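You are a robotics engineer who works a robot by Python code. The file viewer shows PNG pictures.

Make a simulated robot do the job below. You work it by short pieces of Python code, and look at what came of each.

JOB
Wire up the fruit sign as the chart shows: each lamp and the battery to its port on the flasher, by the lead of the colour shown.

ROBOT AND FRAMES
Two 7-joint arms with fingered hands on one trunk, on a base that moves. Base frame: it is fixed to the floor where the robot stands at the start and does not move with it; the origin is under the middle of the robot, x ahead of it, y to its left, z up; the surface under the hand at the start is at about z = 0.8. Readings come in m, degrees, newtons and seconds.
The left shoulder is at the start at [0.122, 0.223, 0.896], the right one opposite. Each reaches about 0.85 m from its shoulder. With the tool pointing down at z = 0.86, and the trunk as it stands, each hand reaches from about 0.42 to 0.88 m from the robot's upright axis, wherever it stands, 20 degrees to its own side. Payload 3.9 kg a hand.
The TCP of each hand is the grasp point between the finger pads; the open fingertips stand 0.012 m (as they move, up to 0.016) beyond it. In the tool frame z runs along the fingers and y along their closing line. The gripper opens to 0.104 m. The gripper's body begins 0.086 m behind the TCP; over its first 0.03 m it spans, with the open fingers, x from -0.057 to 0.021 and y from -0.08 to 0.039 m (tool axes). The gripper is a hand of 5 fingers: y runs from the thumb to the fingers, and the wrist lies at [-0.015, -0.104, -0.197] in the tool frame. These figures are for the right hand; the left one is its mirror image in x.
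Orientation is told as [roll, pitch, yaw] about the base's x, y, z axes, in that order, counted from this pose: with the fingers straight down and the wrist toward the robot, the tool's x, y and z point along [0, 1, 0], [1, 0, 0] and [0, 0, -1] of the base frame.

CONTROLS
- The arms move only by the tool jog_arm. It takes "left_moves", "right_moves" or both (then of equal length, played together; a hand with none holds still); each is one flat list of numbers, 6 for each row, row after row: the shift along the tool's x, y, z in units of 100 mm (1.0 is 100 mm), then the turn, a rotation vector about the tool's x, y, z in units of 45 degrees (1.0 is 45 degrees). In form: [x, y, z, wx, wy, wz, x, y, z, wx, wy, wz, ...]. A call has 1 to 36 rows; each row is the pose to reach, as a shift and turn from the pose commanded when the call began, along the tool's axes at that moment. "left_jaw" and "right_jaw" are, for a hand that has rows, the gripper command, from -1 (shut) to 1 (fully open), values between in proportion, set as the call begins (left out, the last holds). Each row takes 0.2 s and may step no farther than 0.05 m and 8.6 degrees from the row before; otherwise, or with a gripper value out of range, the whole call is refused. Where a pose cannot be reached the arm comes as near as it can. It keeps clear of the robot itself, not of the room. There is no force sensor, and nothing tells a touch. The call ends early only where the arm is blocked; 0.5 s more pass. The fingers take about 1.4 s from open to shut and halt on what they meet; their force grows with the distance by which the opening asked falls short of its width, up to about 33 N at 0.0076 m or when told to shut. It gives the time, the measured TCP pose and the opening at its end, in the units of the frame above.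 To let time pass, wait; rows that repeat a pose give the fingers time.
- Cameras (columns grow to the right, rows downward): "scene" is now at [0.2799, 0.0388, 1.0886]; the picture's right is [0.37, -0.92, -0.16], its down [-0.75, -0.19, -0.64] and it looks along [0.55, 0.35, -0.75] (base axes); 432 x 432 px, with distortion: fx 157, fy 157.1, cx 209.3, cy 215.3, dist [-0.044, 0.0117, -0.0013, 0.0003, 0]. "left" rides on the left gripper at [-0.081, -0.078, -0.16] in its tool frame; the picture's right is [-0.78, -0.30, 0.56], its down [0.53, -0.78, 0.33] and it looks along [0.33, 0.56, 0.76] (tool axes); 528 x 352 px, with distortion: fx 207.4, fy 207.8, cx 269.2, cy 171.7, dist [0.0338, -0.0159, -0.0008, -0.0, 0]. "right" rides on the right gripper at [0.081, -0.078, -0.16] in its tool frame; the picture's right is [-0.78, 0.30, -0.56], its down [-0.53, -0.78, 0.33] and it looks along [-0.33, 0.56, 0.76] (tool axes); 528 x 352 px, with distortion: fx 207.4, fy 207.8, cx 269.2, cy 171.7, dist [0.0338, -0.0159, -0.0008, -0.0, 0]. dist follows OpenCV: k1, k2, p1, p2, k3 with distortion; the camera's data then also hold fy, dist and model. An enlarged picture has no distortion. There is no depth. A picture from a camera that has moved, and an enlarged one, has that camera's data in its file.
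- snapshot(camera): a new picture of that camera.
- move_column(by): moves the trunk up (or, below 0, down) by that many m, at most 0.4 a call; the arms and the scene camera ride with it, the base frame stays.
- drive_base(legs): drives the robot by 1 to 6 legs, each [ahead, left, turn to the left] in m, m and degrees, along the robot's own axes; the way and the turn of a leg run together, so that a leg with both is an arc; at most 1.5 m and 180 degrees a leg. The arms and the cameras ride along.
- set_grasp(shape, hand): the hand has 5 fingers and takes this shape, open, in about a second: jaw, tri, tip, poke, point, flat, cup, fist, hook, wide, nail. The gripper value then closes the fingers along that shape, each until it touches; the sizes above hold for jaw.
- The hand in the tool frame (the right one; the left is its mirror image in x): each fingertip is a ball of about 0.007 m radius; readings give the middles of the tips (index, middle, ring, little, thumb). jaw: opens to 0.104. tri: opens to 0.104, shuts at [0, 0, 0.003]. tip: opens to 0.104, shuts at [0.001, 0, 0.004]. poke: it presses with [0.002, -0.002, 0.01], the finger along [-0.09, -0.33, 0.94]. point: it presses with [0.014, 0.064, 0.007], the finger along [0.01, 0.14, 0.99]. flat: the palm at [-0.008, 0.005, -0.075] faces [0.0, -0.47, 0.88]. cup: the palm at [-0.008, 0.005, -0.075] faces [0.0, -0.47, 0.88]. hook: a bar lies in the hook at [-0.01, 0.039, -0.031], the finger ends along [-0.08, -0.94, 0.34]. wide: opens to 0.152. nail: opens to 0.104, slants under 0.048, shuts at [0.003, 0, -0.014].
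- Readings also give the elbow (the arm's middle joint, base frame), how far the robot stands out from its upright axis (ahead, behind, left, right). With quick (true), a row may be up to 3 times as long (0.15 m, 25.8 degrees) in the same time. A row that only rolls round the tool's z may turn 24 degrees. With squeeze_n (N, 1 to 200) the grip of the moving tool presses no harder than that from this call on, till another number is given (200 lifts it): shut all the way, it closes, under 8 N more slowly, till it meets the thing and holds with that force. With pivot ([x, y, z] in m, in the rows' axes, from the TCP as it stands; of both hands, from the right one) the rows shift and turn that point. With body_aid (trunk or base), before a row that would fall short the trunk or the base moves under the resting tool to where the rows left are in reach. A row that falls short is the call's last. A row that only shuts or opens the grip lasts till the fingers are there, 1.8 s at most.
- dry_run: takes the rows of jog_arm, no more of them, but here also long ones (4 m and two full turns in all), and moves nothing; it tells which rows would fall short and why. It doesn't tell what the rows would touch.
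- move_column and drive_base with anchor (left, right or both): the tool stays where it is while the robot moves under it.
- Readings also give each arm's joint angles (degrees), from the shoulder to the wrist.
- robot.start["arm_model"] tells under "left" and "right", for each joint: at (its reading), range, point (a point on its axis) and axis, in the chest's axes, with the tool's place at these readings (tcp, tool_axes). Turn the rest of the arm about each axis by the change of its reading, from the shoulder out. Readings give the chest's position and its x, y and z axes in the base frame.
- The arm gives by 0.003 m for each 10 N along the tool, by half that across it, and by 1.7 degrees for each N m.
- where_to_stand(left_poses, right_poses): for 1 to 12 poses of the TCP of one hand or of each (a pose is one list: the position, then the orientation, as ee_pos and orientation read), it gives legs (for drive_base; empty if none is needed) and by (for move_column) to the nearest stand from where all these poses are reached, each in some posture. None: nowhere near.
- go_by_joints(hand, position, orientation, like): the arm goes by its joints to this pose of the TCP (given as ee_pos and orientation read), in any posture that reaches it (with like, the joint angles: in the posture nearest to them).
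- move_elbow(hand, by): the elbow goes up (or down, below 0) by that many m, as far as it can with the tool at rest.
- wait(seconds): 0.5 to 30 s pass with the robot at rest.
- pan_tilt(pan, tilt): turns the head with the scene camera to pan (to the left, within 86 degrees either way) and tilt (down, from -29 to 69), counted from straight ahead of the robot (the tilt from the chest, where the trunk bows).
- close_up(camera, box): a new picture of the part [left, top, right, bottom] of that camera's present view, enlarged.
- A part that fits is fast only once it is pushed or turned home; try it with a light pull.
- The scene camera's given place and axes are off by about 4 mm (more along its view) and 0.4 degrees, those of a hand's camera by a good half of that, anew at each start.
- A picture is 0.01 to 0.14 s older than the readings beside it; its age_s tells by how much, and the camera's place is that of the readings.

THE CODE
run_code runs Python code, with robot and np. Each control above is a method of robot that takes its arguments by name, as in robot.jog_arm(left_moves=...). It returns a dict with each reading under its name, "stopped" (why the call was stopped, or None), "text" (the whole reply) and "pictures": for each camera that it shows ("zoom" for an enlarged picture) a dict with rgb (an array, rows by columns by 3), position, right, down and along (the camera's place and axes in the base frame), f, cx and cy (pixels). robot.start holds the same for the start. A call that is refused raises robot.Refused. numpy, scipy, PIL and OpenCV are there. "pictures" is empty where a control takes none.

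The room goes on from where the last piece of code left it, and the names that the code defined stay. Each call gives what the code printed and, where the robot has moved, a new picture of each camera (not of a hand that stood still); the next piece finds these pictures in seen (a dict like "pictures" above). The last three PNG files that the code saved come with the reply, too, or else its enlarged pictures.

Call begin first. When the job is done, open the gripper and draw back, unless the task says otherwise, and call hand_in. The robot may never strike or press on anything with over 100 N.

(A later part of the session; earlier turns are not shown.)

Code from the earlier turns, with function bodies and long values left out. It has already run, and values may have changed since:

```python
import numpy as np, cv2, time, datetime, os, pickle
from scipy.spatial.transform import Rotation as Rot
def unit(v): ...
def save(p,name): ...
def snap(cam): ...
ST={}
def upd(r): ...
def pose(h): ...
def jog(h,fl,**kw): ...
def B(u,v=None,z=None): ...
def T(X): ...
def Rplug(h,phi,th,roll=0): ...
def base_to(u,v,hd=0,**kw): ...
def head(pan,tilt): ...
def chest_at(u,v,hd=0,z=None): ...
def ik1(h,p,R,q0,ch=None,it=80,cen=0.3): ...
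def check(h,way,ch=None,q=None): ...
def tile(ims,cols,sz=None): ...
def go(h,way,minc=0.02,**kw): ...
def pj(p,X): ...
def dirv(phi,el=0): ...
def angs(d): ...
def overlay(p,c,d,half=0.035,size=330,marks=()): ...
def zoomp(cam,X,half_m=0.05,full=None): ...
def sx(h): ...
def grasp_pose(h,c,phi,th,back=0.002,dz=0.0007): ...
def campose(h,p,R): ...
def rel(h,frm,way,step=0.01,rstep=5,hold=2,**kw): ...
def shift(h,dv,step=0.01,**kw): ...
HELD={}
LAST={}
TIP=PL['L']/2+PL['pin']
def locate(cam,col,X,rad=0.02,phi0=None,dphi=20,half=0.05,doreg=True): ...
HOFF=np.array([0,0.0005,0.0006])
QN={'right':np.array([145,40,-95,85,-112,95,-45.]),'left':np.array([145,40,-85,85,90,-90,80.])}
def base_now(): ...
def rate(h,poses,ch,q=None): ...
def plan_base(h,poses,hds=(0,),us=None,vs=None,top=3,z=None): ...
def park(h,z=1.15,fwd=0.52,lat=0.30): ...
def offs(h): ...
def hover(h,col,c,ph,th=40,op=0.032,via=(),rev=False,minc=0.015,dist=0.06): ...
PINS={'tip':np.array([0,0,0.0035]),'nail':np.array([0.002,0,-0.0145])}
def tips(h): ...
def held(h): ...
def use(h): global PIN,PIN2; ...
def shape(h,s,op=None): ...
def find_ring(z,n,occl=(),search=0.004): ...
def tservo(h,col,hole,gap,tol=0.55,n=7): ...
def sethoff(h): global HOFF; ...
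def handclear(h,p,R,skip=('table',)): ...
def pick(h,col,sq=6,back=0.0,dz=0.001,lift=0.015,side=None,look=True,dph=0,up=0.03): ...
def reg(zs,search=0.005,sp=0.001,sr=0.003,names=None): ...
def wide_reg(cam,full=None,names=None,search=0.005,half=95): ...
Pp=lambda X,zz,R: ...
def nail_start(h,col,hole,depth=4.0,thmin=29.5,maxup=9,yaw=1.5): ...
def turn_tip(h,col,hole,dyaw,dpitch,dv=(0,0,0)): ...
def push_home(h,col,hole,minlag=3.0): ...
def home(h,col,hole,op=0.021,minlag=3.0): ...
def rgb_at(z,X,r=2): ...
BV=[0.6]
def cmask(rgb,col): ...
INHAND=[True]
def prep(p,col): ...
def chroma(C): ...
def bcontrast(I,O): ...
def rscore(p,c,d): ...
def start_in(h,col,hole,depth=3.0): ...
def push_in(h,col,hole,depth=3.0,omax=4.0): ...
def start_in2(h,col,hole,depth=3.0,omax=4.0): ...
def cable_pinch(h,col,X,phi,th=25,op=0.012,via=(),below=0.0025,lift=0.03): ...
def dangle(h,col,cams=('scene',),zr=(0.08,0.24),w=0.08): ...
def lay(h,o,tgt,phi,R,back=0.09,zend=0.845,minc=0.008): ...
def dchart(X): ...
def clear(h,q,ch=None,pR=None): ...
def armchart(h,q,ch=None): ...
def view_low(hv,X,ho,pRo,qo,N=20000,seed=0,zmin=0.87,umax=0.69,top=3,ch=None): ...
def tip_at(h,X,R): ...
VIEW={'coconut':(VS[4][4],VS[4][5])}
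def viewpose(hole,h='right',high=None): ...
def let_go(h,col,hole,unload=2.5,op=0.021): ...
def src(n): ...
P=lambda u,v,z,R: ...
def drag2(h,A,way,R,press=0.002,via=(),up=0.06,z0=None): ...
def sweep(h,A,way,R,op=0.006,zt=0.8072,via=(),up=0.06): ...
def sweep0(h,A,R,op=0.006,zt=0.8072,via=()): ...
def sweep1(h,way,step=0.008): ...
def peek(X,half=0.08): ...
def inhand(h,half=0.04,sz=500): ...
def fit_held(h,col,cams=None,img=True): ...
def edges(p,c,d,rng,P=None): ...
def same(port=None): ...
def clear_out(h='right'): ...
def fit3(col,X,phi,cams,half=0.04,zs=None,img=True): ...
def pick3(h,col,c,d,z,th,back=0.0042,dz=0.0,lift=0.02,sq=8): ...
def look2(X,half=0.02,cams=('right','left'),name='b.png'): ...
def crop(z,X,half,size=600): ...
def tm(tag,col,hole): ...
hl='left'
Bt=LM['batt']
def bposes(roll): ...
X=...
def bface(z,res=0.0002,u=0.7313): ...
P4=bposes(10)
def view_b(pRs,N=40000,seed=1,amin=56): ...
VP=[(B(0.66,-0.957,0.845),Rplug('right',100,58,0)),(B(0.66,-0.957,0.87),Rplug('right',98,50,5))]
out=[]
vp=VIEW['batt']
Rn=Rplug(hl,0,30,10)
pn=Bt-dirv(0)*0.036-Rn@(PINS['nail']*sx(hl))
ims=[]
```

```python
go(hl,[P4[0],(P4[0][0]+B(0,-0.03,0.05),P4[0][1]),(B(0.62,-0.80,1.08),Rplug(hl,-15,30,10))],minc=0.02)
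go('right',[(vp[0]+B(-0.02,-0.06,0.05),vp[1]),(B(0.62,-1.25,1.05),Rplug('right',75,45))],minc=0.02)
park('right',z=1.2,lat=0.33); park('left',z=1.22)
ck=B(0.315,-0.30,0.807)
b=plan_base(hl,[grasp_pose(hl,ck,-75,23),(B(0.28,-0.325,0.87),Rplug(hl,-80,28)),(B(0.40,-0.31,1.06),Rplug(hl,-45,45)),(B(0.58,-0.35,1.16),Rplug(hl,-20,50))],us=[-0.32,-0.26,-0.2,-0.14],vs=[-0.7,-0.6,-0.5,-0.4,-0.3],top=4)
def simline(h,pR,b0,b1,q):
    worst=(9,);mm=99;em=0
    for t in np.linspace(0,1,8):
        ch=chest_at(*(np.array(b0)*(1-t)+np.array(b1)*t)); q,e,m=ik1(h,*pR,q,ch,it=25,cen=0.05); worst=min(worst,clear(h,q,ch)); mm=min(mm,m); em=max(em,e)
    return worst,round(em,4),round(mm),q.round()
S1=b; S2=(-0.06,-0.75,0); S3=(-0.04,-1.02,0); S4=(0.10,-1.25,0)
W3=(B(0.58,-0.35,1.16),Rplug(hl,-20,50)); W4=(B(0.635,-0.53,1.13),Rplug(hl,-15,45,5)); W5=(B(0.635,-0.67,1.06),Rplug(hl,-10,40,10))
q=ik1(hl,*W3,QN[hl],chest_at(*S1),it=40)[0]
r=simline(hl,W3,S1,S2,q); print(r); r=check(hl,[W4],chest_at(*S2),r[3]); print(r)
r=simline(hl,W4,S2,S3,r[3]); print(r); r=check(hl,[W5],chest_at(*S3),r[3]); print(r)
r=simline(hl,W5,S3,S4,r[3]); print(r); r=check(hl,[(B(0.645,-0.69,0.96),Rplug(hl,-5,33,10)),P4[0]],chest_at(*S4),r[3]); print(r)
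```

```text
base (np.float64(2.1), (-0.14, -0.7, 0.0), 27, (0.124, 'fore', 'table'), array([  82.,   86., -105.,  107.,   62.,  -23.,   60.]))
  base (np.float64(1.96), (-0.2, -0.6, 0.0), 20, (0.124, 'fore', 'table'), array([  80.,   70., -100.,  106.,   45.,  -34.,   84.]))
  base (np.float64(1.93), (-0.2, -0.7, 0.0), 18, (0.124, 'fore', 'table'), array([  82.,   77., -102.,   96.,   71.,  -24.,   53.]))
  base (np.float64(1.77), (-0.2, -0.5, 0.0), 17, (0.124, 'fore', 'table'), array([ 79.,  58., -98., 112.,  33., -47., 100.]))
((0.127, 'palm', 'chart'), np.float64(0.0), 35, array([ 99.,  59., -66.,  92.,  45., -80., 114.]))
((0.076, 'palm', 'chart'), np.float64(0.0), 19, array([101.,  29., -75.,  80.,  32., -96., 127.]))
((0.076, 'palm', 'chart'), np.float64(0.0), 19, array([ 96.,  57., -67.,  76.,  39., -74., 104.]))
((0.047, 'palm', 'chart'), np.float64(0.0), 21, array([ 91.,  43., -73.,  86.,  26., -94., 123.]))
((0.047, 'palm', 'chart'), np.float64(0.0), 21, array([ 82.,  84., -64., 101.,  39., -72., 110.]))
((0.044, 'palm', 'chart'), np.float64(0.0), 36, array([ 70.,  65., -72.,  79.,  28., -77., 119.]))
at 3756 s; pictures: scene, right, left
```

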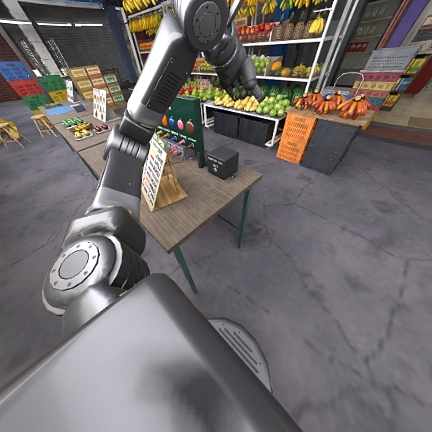

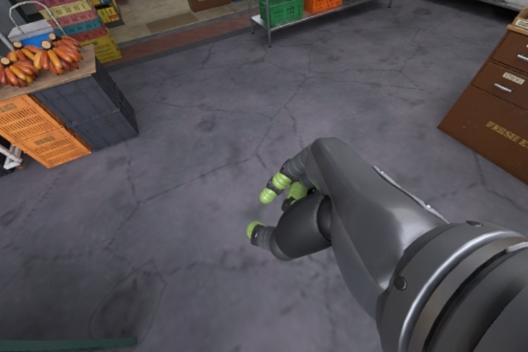

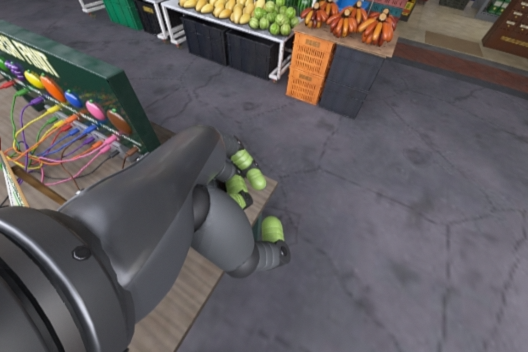

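```python
base_to(-0.14,-1.25,0); base_to(-0.14,-0.70,0); head(30,55)
INHAND[0]=False; BV[0]=0.6; h='left'; sethoff(h); shape(h,'nail',0.028); use(h)
c,d,z,inf=locate('scene','black',B(0.315,-0.30,0.807),0.02,-75,doreg=False); ph=angs(d)[0]; ck=c
c,d=hover(h,'black',c,ph,th=24,dist=0.045,minc=0.008,op=0.028,via=[(B(0.32,-0.28,1.05),Rplug(h,-65,28)),(c+B(-0.01,0.01,0.13),Rplug(h,ph,24))])
```

```text
locate scene black [ 0.3111 -0.2949] -77.5 {'n': [31], 'med': 0.553, 'sc': [0.48], 'blob': 1, 'reg': 0}
locate left black [ 0.3089 -0.2991] -74.7 {'n': [46], 'med': 0.064, 'sc': [0.7], 'blob': 1, 'reg': 0}
at 3768 s; pictures: scene, right, left, a.png
```

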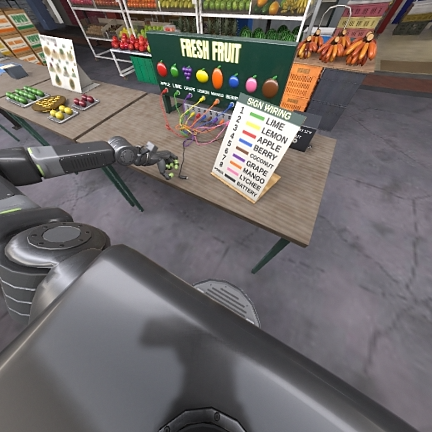

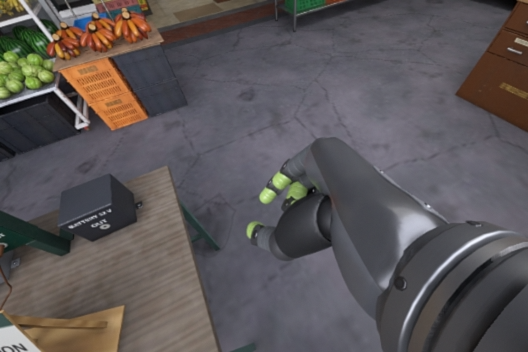

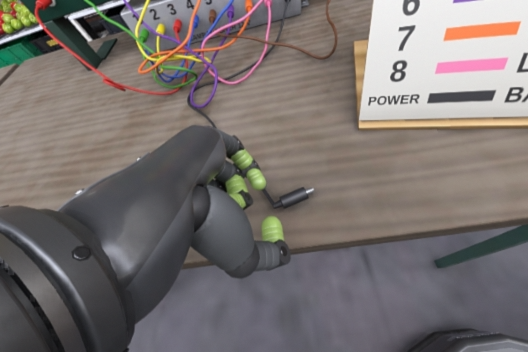

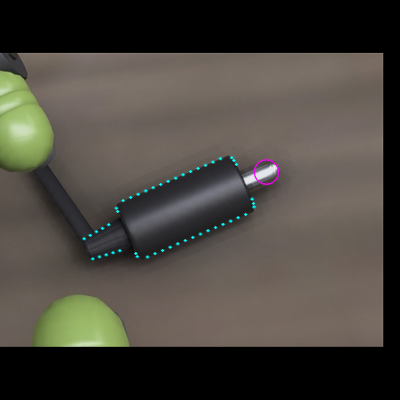

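```python
ok=pick(h,'black',sq=8,dz=0.0003,back=0.0048,lift=0.02); jog(h,[0]*18,jaw=-1,squeeze_n=12); INHAND[0]=True; print(held(h),tips(h),offs(h))
```

```text
locate left black [ 0.311  -0.2975] -74.5 {'n': [40], 'med': 0.063, 'sc': [0.54], 'blob': 0, 'reg': 0}
picked 0.008 [ -2.2   9.5 -13.9  -3.4 -14.2 -14.8]
True [ -3.9   9.3 -14.2  -2.4 -12.8 -15.7] (-2.2, 3.9, 24.0)
at 3775 s; pictures: scene, left, a.png
```

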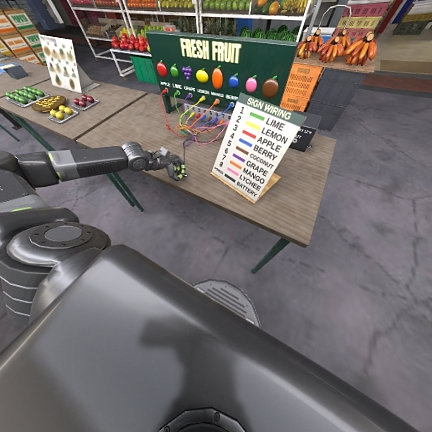

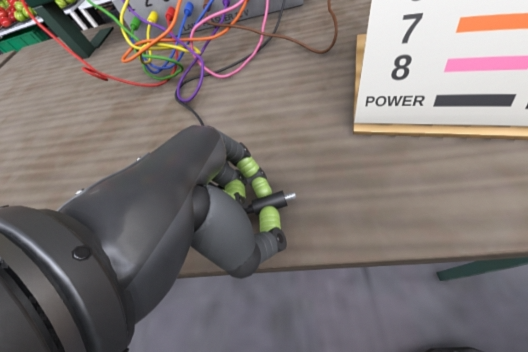

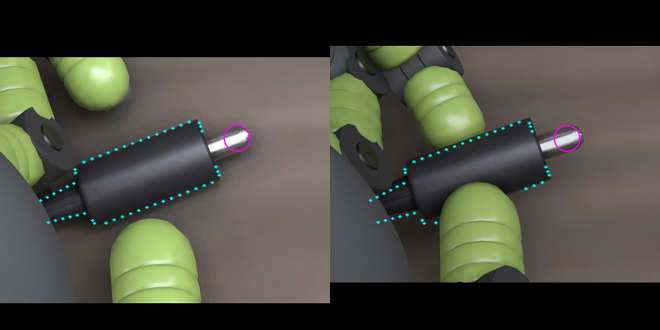

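```python
W=[(B(0.285,-0.335,0.835),Rplug(h,-90,25)),(B(0.245,-0.375,0.84),Rplug(h,-105,25))]; print(check(h,W)[:3])
go(h,W,step=0.006,rstep=4,minc=0.01); upd(robot.wait(seconds=0.5)); print(held(h))
save(tile([cv2.resize(zoomp('scene',B(0.55,-0.28,0.81),0.16)['rgb'],(640,640)),inhand(h,0.04,400)],2),'a.png')
```

```text
((0.067, 'palm', 'table'), np.float64(0.0), 30)
True
at 3780 s; pictures: scene, left, a.png
```

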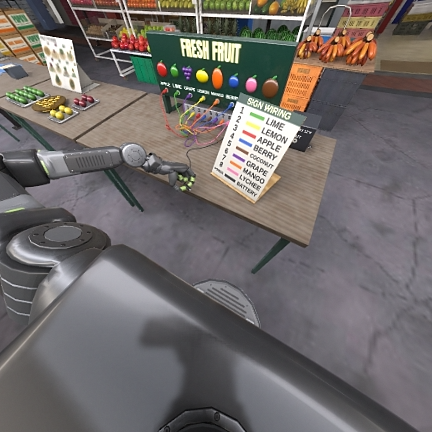

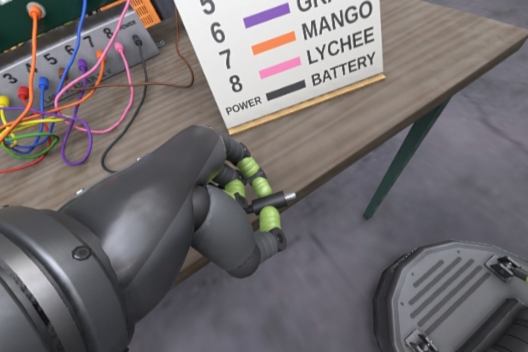

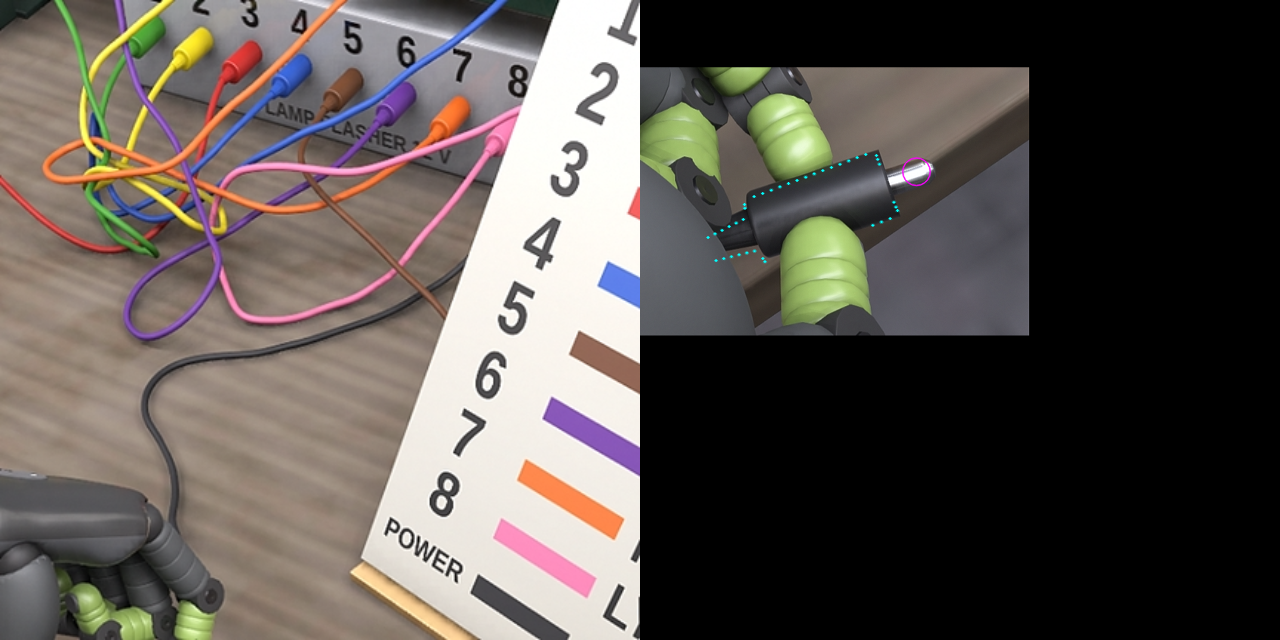

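```python
W=[(B(0.28,-0.33,0.95),Rplug(h,-85,32)),(B(0.40,-0.30,1.08),Rplug(h,-50,45)),(B(0.52,-0.32,1.16),Rplug(h,-25,52))]; print(check(h,W)[:3])
go(h,W,step=0.01,rstep=4,minc=0.02); upd(robot.wait(seconds=0.7)); print(held(h)); fit_held(h,'black')
save(tile([cv2.resize(zoomp('scene',B(0.55,-0.30,0.95),0.22)['rgb'],(640,640)),cv2.resize(zoomp('left',B(0.58,-0.35,0.85),0.2)['rgb'],None,fx=1.4,fy=1.4)],2),'a.png')
```

```text
((0.102, 'palm', 'table'), np.float64(0.0), 29)
True
held fit (0.6, 4.5, 26.0) [-24.2  26.2] {'n': [33], 'med': 0.077}
at 3791 s; pictures: scene, left, b.png, a.png
```

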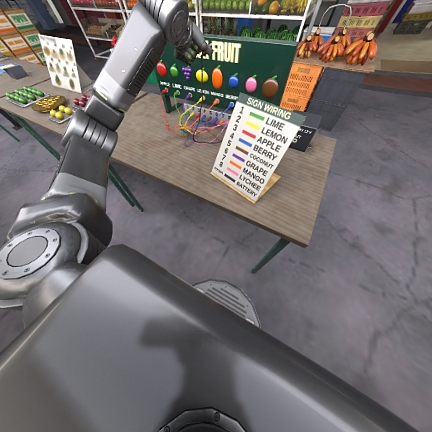

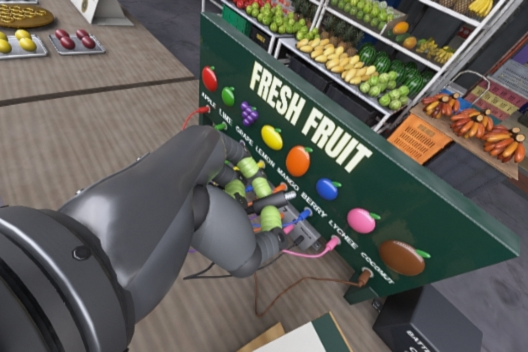

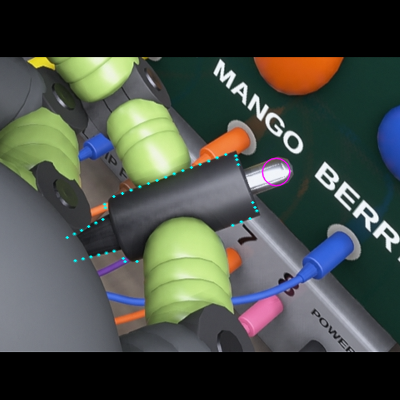

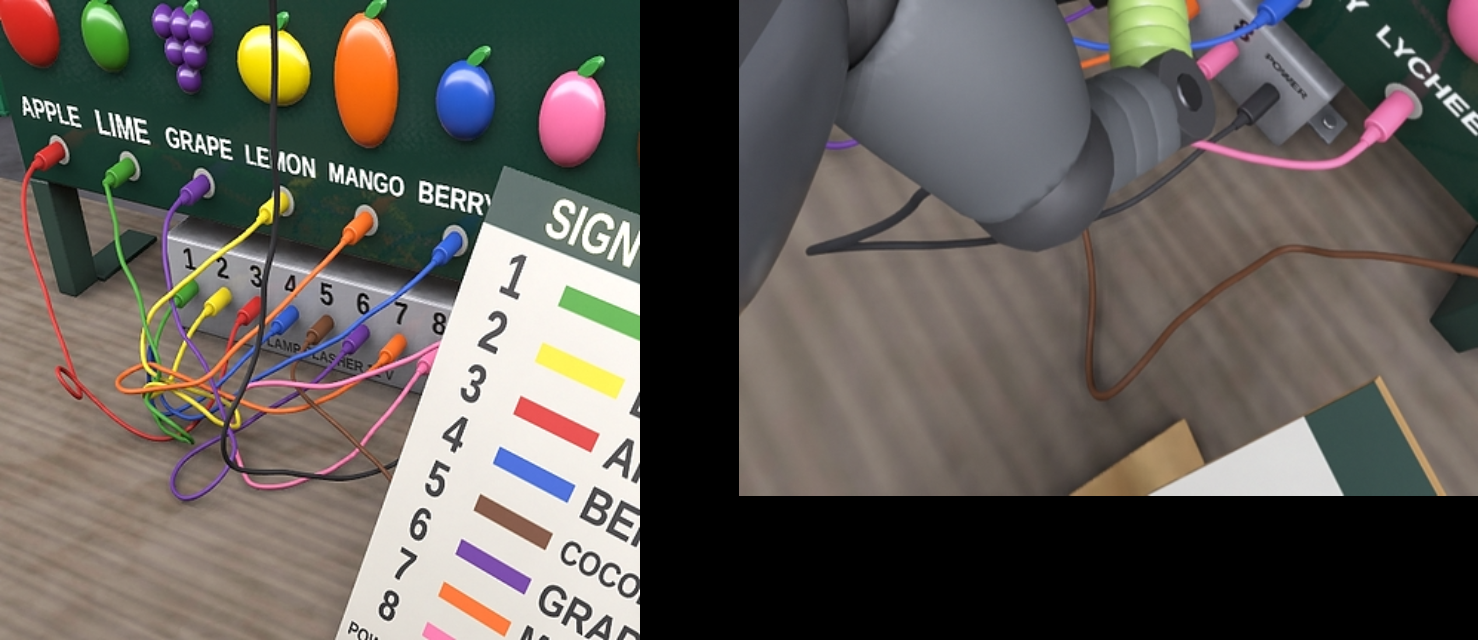

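```python
go(h,[(B(0.60,-0.34,1.19),Rplug(h,-20,50))],step=0.01,rstep=4,minc=0.02)
r=base_to(-0.06,-0.75,0,anchor='left'); print(r['stopped'],held(h))
W=[(B(0.665,-0.37,1.20),Rplug(h,-20,48)),(B(0.668,-0.50,1.165),Rplug(h,-20,45,5))]; print(check(h,W)[:3])
go(h,W,step=0.01,rstep=4,minc=0.02); upd(robot.wait(seconds=0.7)); print(held(h)); fit_held(h,'black',img=False)
save(tile([cv2.resize(zoomp('scene',B(0.60,-0.42,0.98),0.24)['rgb'],(640,640)),cv2.resize(zoomp('right',B(0.62,-0.45,0.92),0.2)['rgb'],None,fx=1.6,fy=1.6)],2),'a.png')
```

```text
None True
((0.105, 'palm', 'sign'), np.float64(0.0), 26)
True
held fit (1.8, 4.6, 25.3) [-22.   19.8] {'n': [34], 'med': 0.121}
at 3803 s; pictures: scene, right, left, a.png
```

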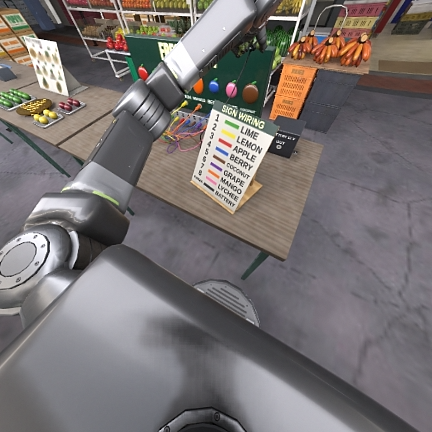

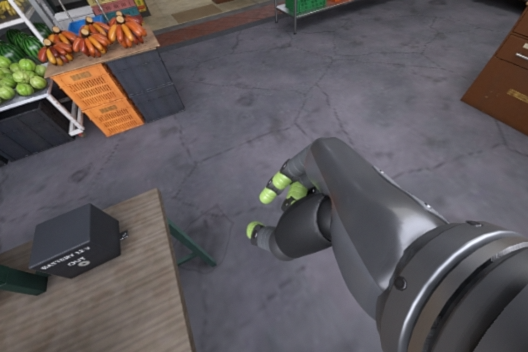

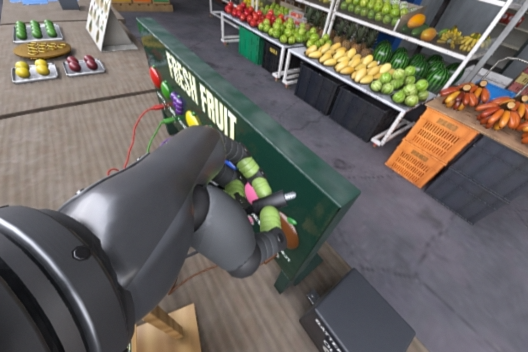

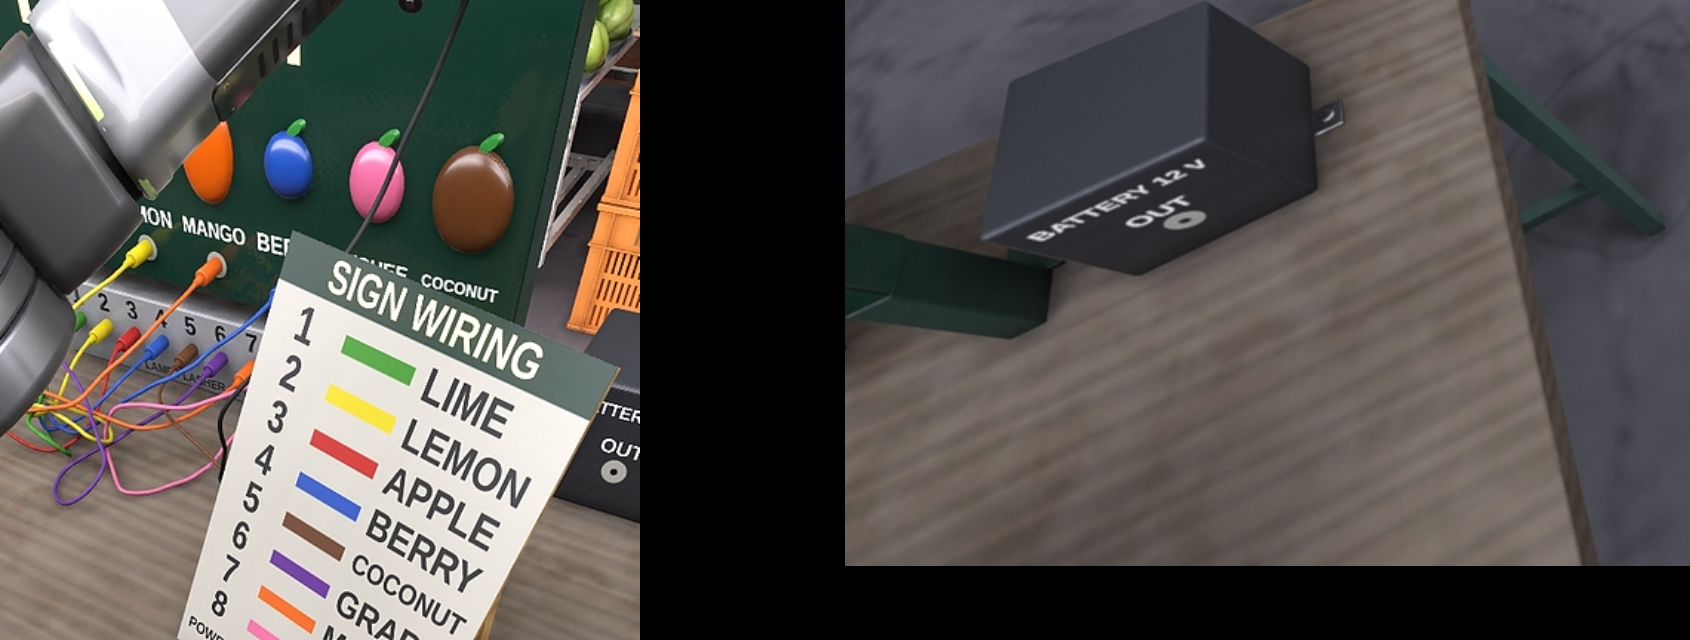

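```python
q=np.array(ST['left_joint angles'],float); print(simline(h,pose(h),base_now(),(-0.04,-0.98,0),q))
r=base_to(-0.04,-0.98,0,anchor='left'); print(r['stopped'],held(h),armchart(h,np.array(ST['left_joint angles'],float)))
W=[(B(0.665,-0.58,1.11),Rplug(h,-18,42,8)),(B(0.66,-0.64,1.05),Rplug(h,-15,38,10))]; print(check(h,W)[:3])
go(h,W,step=0.01,rstep=4,minc=0.02); upd(robot.wait(seconds=0.7)); print(held(h)); fit_held(h,'black',img=False); head(25,45)
q=np.array(ST['left_joint angles'],float); print(armchart(h,q),simline(h,pose(h),base_now(),(-0.02,-1.15,0),q))
save(tile([cv2.resize(zoomp('scene',B(0.62,-0.48,0.93),0.2)['rgb'],(640,640)),cv2.resize(zoomp('left',B(0.62,-0.42,0.88),0.15)['rgb'],None,fx=1.6,fy=1.6)],2),'a.png')
```

```text
((0.105, 'palm', 'sign'), np.float64(0.0), 26, array([ 95.,  48., -54.,  65.,  37., -74.,  91.]))
None True {'upper': 0.2, 'fore': 0.143, 'wrist': 0.165, 'wrist2': 0.143, 'palm': 0.118, 'cam': 0.252}
((0.049, 'fore', 'chart'), np.float64(0.0), 24)
True
held fit (2.6, 4.7, 23.5) [-18.3  14.2] {'n': [35], 'med': 0.08}
{'upper': 0.136, 'fore': 0.05, 'wrist': 0.079, 'wrist2': 0.056, 'palm': 0.055, 'cam': 0.18} ((0.048, 'fore', 'chart'), np.float64(0.0), 24, array([ 81.,  54., -54.,  74.,  28., -73.,  98.]))
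at 3814 s; pictures: scene, right, left, a.png
```

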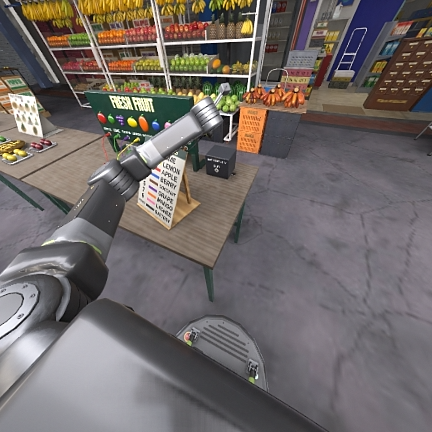

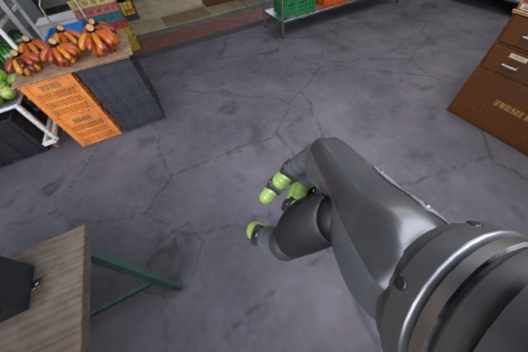

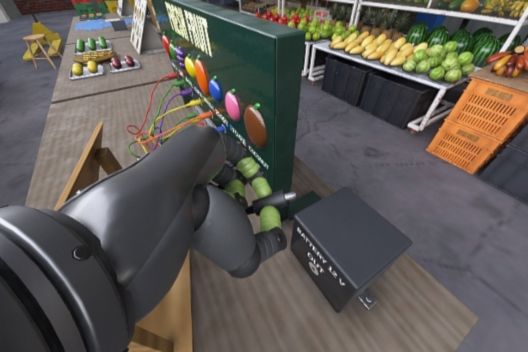

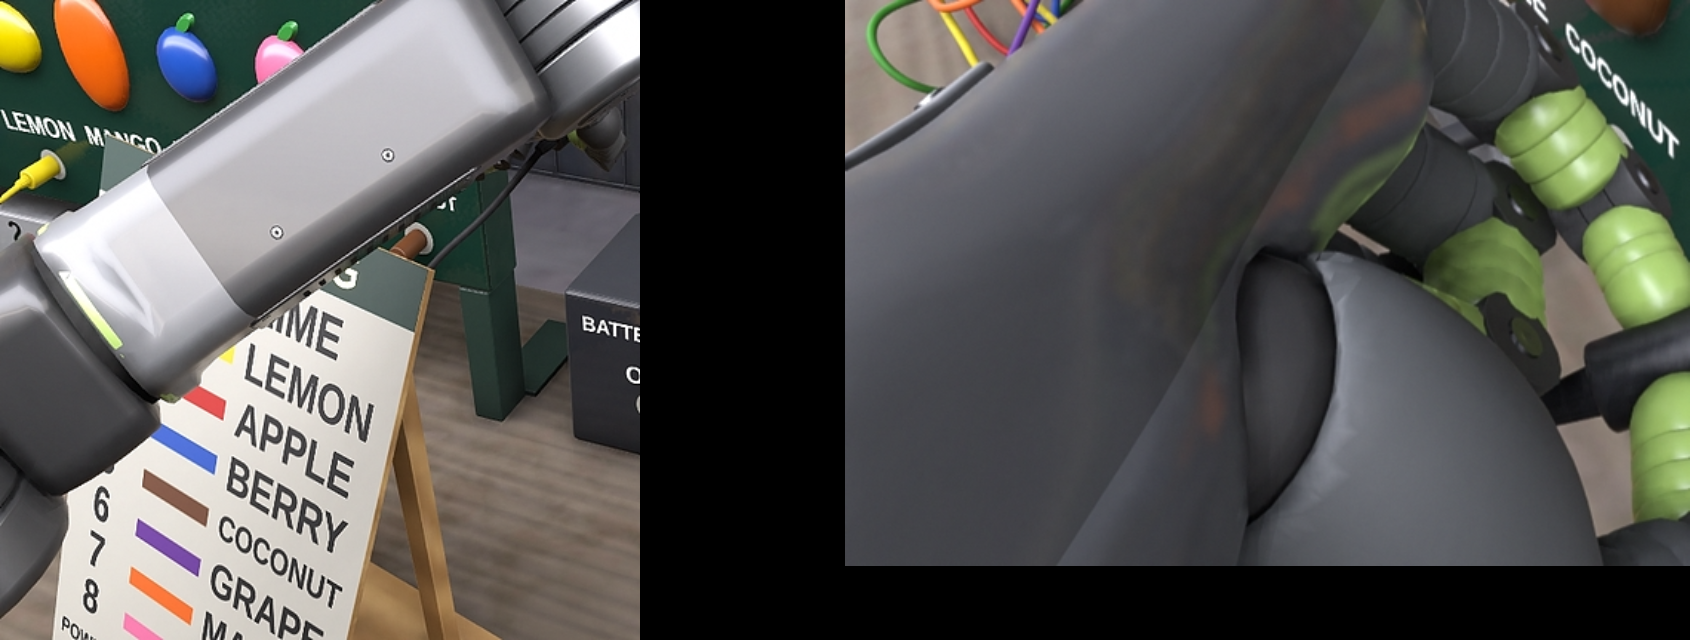

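```python
r=base_to(-0.02,-1.15,0,anchor='left'); q=np.array(ST['left_joint angles'],float); print(r['stopped'],held(h),armchart(h,q))
s_=simline(h,pose(h),base_now(),(0.10,-1.25,0),q); print(s_); assert s_[0][0]>0.03
r=base_to(0.10,-1.25,0,anchor='left'); q=np.array(ST['left_joint angles'],float); print(r['stopped'],held(h),armchart(h,q),q); head(45,45)
Rb=Rplug(h,0,28,10); ct,dt=HELD[h]; pb=Bt-dirv(0)*0.03-Rb@(ct+dt*TIP)
W=[(B(0.655,-0.675,0.97),Rplug(h,-8,32,10)),(pb+B(-0.01,-0.005,0.04),Rb),(pb,Rb)]; print(check(h,W))
```

```text
None True {'upper': 0.173, 'fore': 0.066, 'wrist': 0.078, 'wrist2': 0.054, 'palm': 0.054, 'cam': 0.179}
((0.052, 'wrist2', 'chart'), np.float64(0.0), 42, array([ 70.,  81., -51.,  90.,  42., -64.,  97.]))
None True {'upper': 0.2, 'fore': 0.074, 'wrist': 0.077, 'wrist2': 0.054, 'palm': 0.053, 'cam': 0.178} [ 70.2  81.  -50.1  90.1  41.6 -64.7  97.1]
((0.049, 'wrist2', 'chart'), np.float64(0.0), 39, array([ 57.,  62., -59.,  76.,  20., -71., 121.]))
at 3824 s; pictures: scene, right
```

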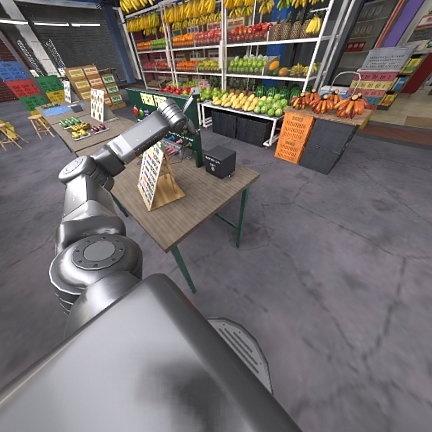

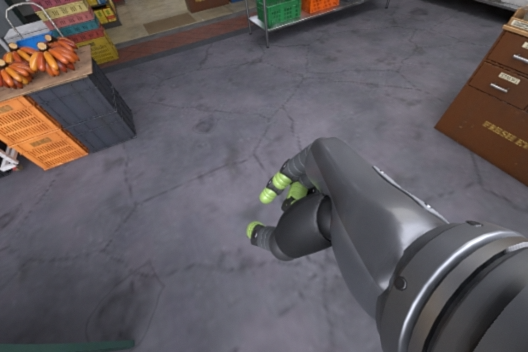

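```python
go(h,W[:1],step=0.012,rstep=4,minc=0.025); q=np.array(ST['left_joint angles'],float); print(armchart(h,q),clear(h,q),held(h))
go(h,W[1:],step=0.012,rstep=4,minc=0.02); q=np.array(ST['left_joint angles'],float); print(armchart(h,q),clear(h,q),held(h),q)
vp=VIEW['batt']; go('right',[(B(0.62,-1.25,1.05),Rplug('right',75,45)),(vp[0]+B(-0.02,-0.06,0.05),vp[1]),vp],minc=0.02); upd(robot.wait(seconds=0.5))
use(h); sethoff(h); same()
tm('first','black','batt'); tm('second','black','batt')
```

```text
{'upper': 0.174, 'fore': 0.077, 'wrist': 0.091, 'wrist2': 0.068, 'palm': 0.063, 'cam': 0.179} (0.063, 'palm', 'chart') True
{'upper': 0.126, 'fore': 0.072, 'wrist': 0.128, 'wrist2': 0.11, 'palm': 0.093, 'cam': 0.207} (0.062, 'palm', 'table') True [ 57.5  62.7 -59.8  76.5  20.4 -71.6 120.9]
first tip [-30.5   2.1  -5.7] ang -4.6 5.0 hold (-1.9, 4.4, 21.8) n [34, 17] med 0.06 reg [3, 6] op 7.3
second tip [-30.5   2.   -5.7] ang -5.0 5.2 hold (-2.0, 4.4, 21.6) n [35, 17] med 0.05 reg [3, 6] op 7.3
at 3836 s; pictures: scene, right, left, a.png
```

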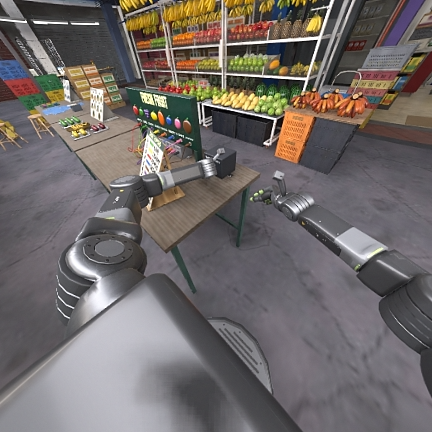

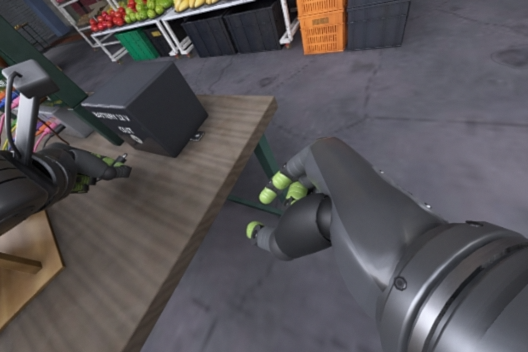

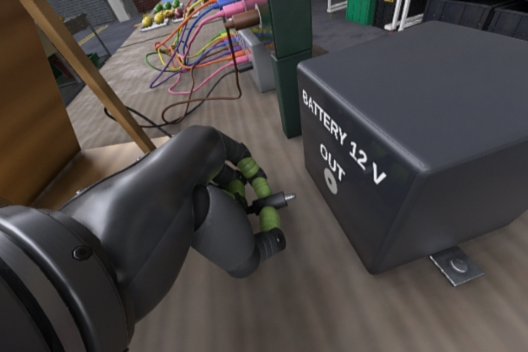

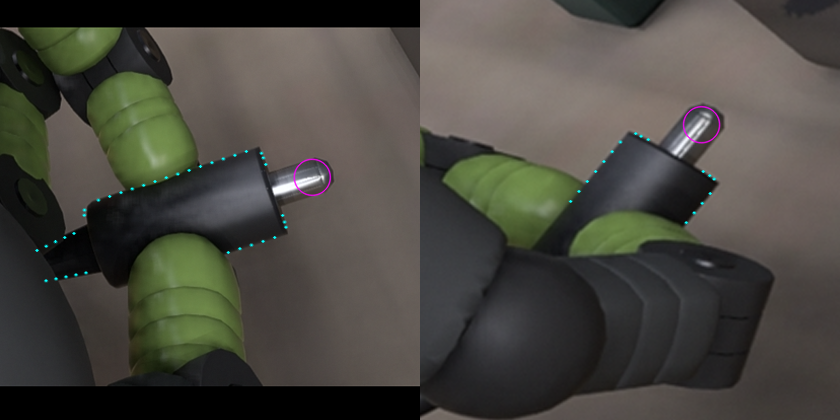

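```python
ct,dt=HELD[h]; R0=LAST['cur'][1]; yw=angs(R0@dt)[0]; R=Rot.from_euler('z',-yw-1.0,degrees=True).as_matrix()@R0
p=Bt+B(HOFF)-dirv(0)*0.008-R@(ct+dt*TIP); print(handclear(h,p,R))
rel(h,LAST['cur'],[(p,R)],step=0.008,rstep=3); tm('near','black','batt'); print(armchart(h,np.array(ST['left_joint angles'],float)))
ok=tservo(h,'black','batt',0.0016,tol=0.6); print(ok)
X=Bt-dirv(0)*0.008; save(tile([crop(zoomp(cam,X,0.03),X,0.022) for cam in ('left','right')],2),'b.png')
```

```text
(0.055, 'palm', 'batt')
near tip [-7.7 -0.5 -0.9] ang -0.7 5.3 hold (-2.3, 4.4, 21.4) n [35, 13] med 0.07 reg [1, 7] op 7.3
{'upper': 0.112, 'fore': 0.076, 'wrist': 0.15, 'wrist2': 0.135, 'palm': 0.118, 'cam': 0.232}
servo tip [-0.2  3.  -0.5] ang -1.7 8.2 hold (-4.5, 4.3, 18.5) n [36, 6] med 0.13 reg [0, 7] op 7.3
Traceback (most recent call last):
  File "code400", line 4, in <module>
    ok=tservo(h,'black','batt',0.0016,tol=0.6); print(ok)
RuntimeError: poor fit
at 3838 s; pictures: scene, left, a.png
```

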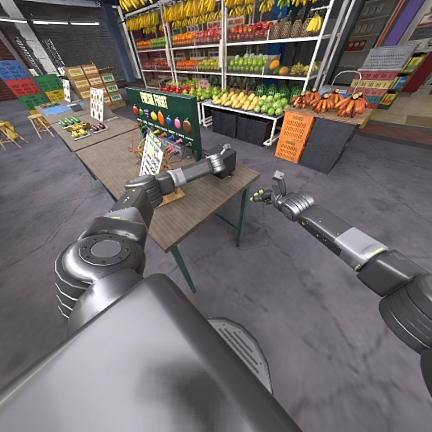

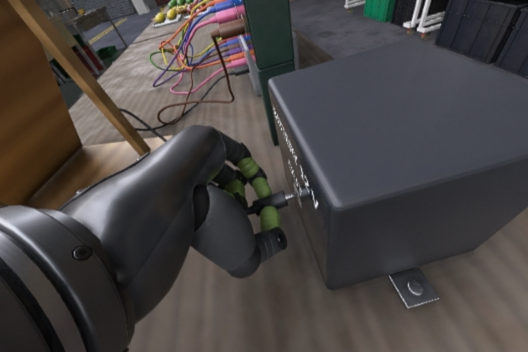

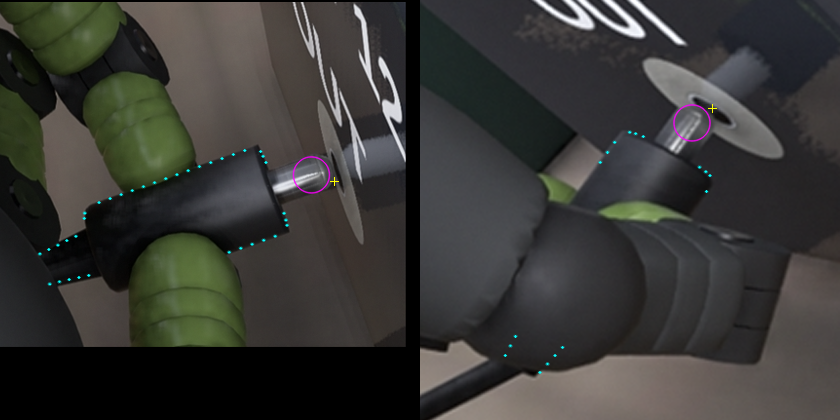

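```python
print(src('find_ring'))
X=Bt-dirv(0)*0.005; zs=[zoomp(cam,X,0.025) for cam in ('left','right')]
for z in zs: print(find_ring(z,'batt',()),pj(z,Bt),abs(unit(Bt-z['position'])@dirv(0)))
save(tile([crop(z,X,0.016,700) for z in zs],2),'b.png')
```

```text
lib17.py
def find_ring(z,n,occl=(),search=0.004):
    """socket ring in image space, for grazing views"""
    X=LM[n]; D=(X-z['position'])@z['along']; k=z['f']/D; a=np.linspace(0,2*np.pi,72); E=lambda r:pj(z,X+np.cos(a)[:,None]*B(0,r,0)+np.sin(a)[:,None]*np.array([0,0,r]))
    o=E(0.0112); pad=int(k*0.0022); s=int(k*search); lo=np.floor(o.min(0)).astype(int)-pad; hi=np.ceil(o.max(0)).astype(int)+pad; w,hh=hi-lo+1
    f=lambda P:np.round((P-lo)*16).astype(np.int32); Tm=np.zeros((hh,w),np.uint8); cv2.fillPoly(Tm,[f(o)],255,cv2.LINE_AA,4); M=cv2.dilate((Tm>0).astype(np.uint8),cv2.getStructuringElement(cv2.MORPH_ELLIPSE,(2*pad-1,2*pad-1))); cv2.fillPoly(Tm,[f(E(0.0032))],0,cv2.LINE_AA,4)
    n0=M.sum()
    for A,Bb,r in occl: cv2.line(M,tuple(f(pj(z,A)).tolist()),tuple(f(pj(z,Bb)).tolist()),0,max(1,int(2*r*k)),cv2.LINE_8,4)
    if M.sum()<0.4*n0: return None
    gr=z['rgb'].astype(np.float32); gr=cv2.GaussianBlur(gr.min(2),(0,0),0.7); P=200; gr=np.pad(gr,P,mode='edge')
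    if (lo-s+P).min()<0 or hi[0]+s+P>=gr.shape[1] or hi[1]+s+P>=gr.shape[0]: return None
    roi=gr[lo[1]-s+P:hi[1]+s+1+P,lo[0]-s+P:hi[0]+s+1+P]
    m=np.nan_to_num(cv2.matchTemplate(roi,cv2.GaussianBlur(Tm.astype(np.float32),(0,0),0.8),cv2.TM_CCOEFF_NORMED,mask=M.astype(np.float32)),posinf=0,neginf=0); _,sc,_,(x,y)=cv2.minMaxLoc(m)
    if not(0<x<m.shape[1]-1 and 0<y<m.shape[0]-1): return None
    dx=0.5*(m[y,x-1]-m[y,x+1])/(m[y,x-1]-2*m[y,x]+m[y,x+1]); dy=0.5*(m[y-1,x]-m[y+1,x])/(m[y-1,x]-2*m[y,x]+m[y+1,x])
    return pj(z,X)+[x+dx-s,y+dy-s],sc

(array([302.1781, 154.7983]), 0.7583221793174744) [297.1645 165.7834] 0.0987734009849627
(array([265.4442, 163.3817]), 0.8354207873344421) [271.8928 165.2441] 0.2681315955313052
at 3838 s; pictures: b.png
```

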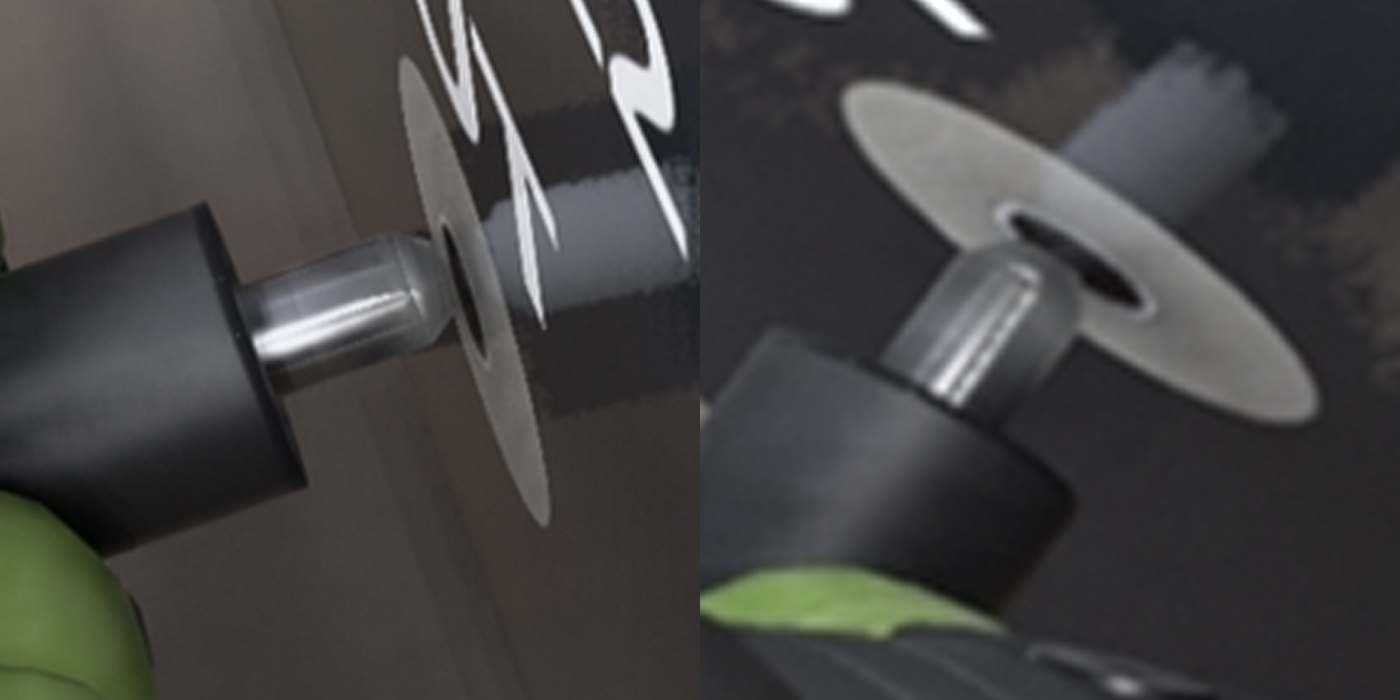

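```python
def bl(half=0.016):
    X=Bt-dirv(0)*0.005; zs=[zoomp(cam,X,0.025) for cam in ('left','right')]; save(tile([crop(z,X,half,700) for z in zs],2),'b.png'); print(tips(h),T(pose(h)[0]).round(4))
shift(h,B(0.0,-0.0004,-0.0012),0.002); bl()
```

```text
[ -4.4   9.2 -13.6  -2.5 -13.4 -14.9] [ 0.7067 -0.6527  0.8293]
at 3839 s; pictures: scene, b.png
```

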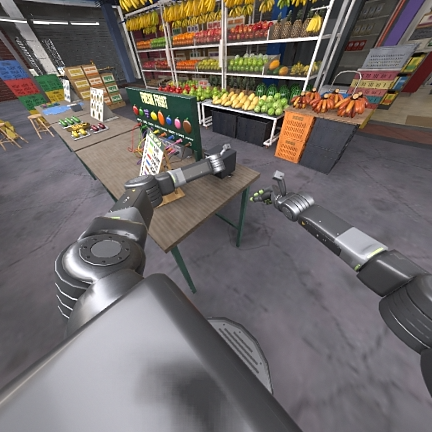

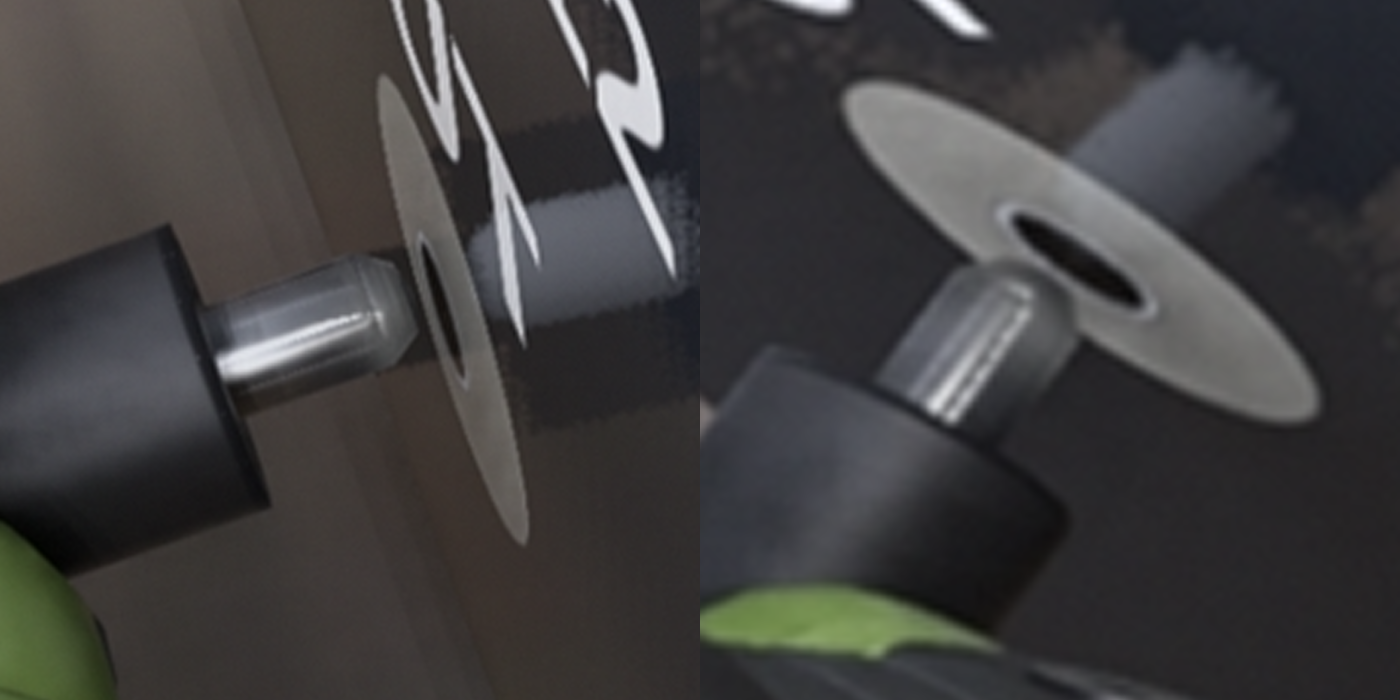

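```python
h='left'
shift(h,B(+0.0008,-0.0004,-0.0007),0.002)
bl()
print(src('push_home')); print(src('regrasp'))
```

```text
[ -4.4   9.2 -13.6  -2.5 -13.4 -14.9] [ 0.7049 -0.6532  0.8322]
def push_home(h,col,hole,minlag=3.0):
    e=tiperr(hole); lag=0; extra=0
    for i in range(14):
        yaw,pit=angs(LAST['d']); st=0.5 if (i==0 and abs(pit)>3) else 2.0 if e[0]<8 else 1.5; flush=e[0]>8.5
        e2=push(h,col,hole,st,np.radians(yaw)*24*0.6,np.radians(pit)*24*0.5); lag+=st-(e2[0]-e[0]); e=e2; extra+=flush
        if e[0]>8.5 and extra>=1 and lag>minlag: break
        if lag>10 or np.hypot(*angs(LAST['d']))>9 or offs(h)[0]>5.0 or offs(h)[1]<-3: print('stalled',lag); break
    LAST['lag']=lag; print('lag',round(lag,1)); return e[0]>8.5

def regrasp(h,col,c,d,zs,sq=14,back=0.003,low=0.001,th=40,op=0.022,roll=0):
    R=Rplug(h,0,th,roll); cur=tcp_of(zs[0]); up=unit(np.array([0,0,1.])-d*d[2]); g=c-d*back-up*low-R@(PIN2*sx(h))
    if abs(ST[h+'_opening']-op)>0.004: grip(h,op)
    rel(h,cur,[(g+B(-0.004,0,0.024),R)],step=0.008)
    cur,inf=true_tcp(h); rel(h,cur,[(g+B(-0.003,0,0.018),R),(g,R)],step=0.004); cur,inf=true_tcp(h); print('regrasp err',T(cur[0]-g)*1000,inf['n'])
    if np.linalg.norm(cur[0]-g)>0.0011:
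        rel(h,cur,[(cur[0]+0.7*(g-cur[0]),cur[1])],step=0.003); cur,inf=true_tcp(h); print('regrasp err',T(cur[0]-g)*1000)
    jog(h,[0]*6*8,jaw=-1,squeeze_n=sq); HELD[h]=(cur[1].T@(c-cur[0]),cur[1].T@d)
at 3840 s; pictures: scene, b.png
```

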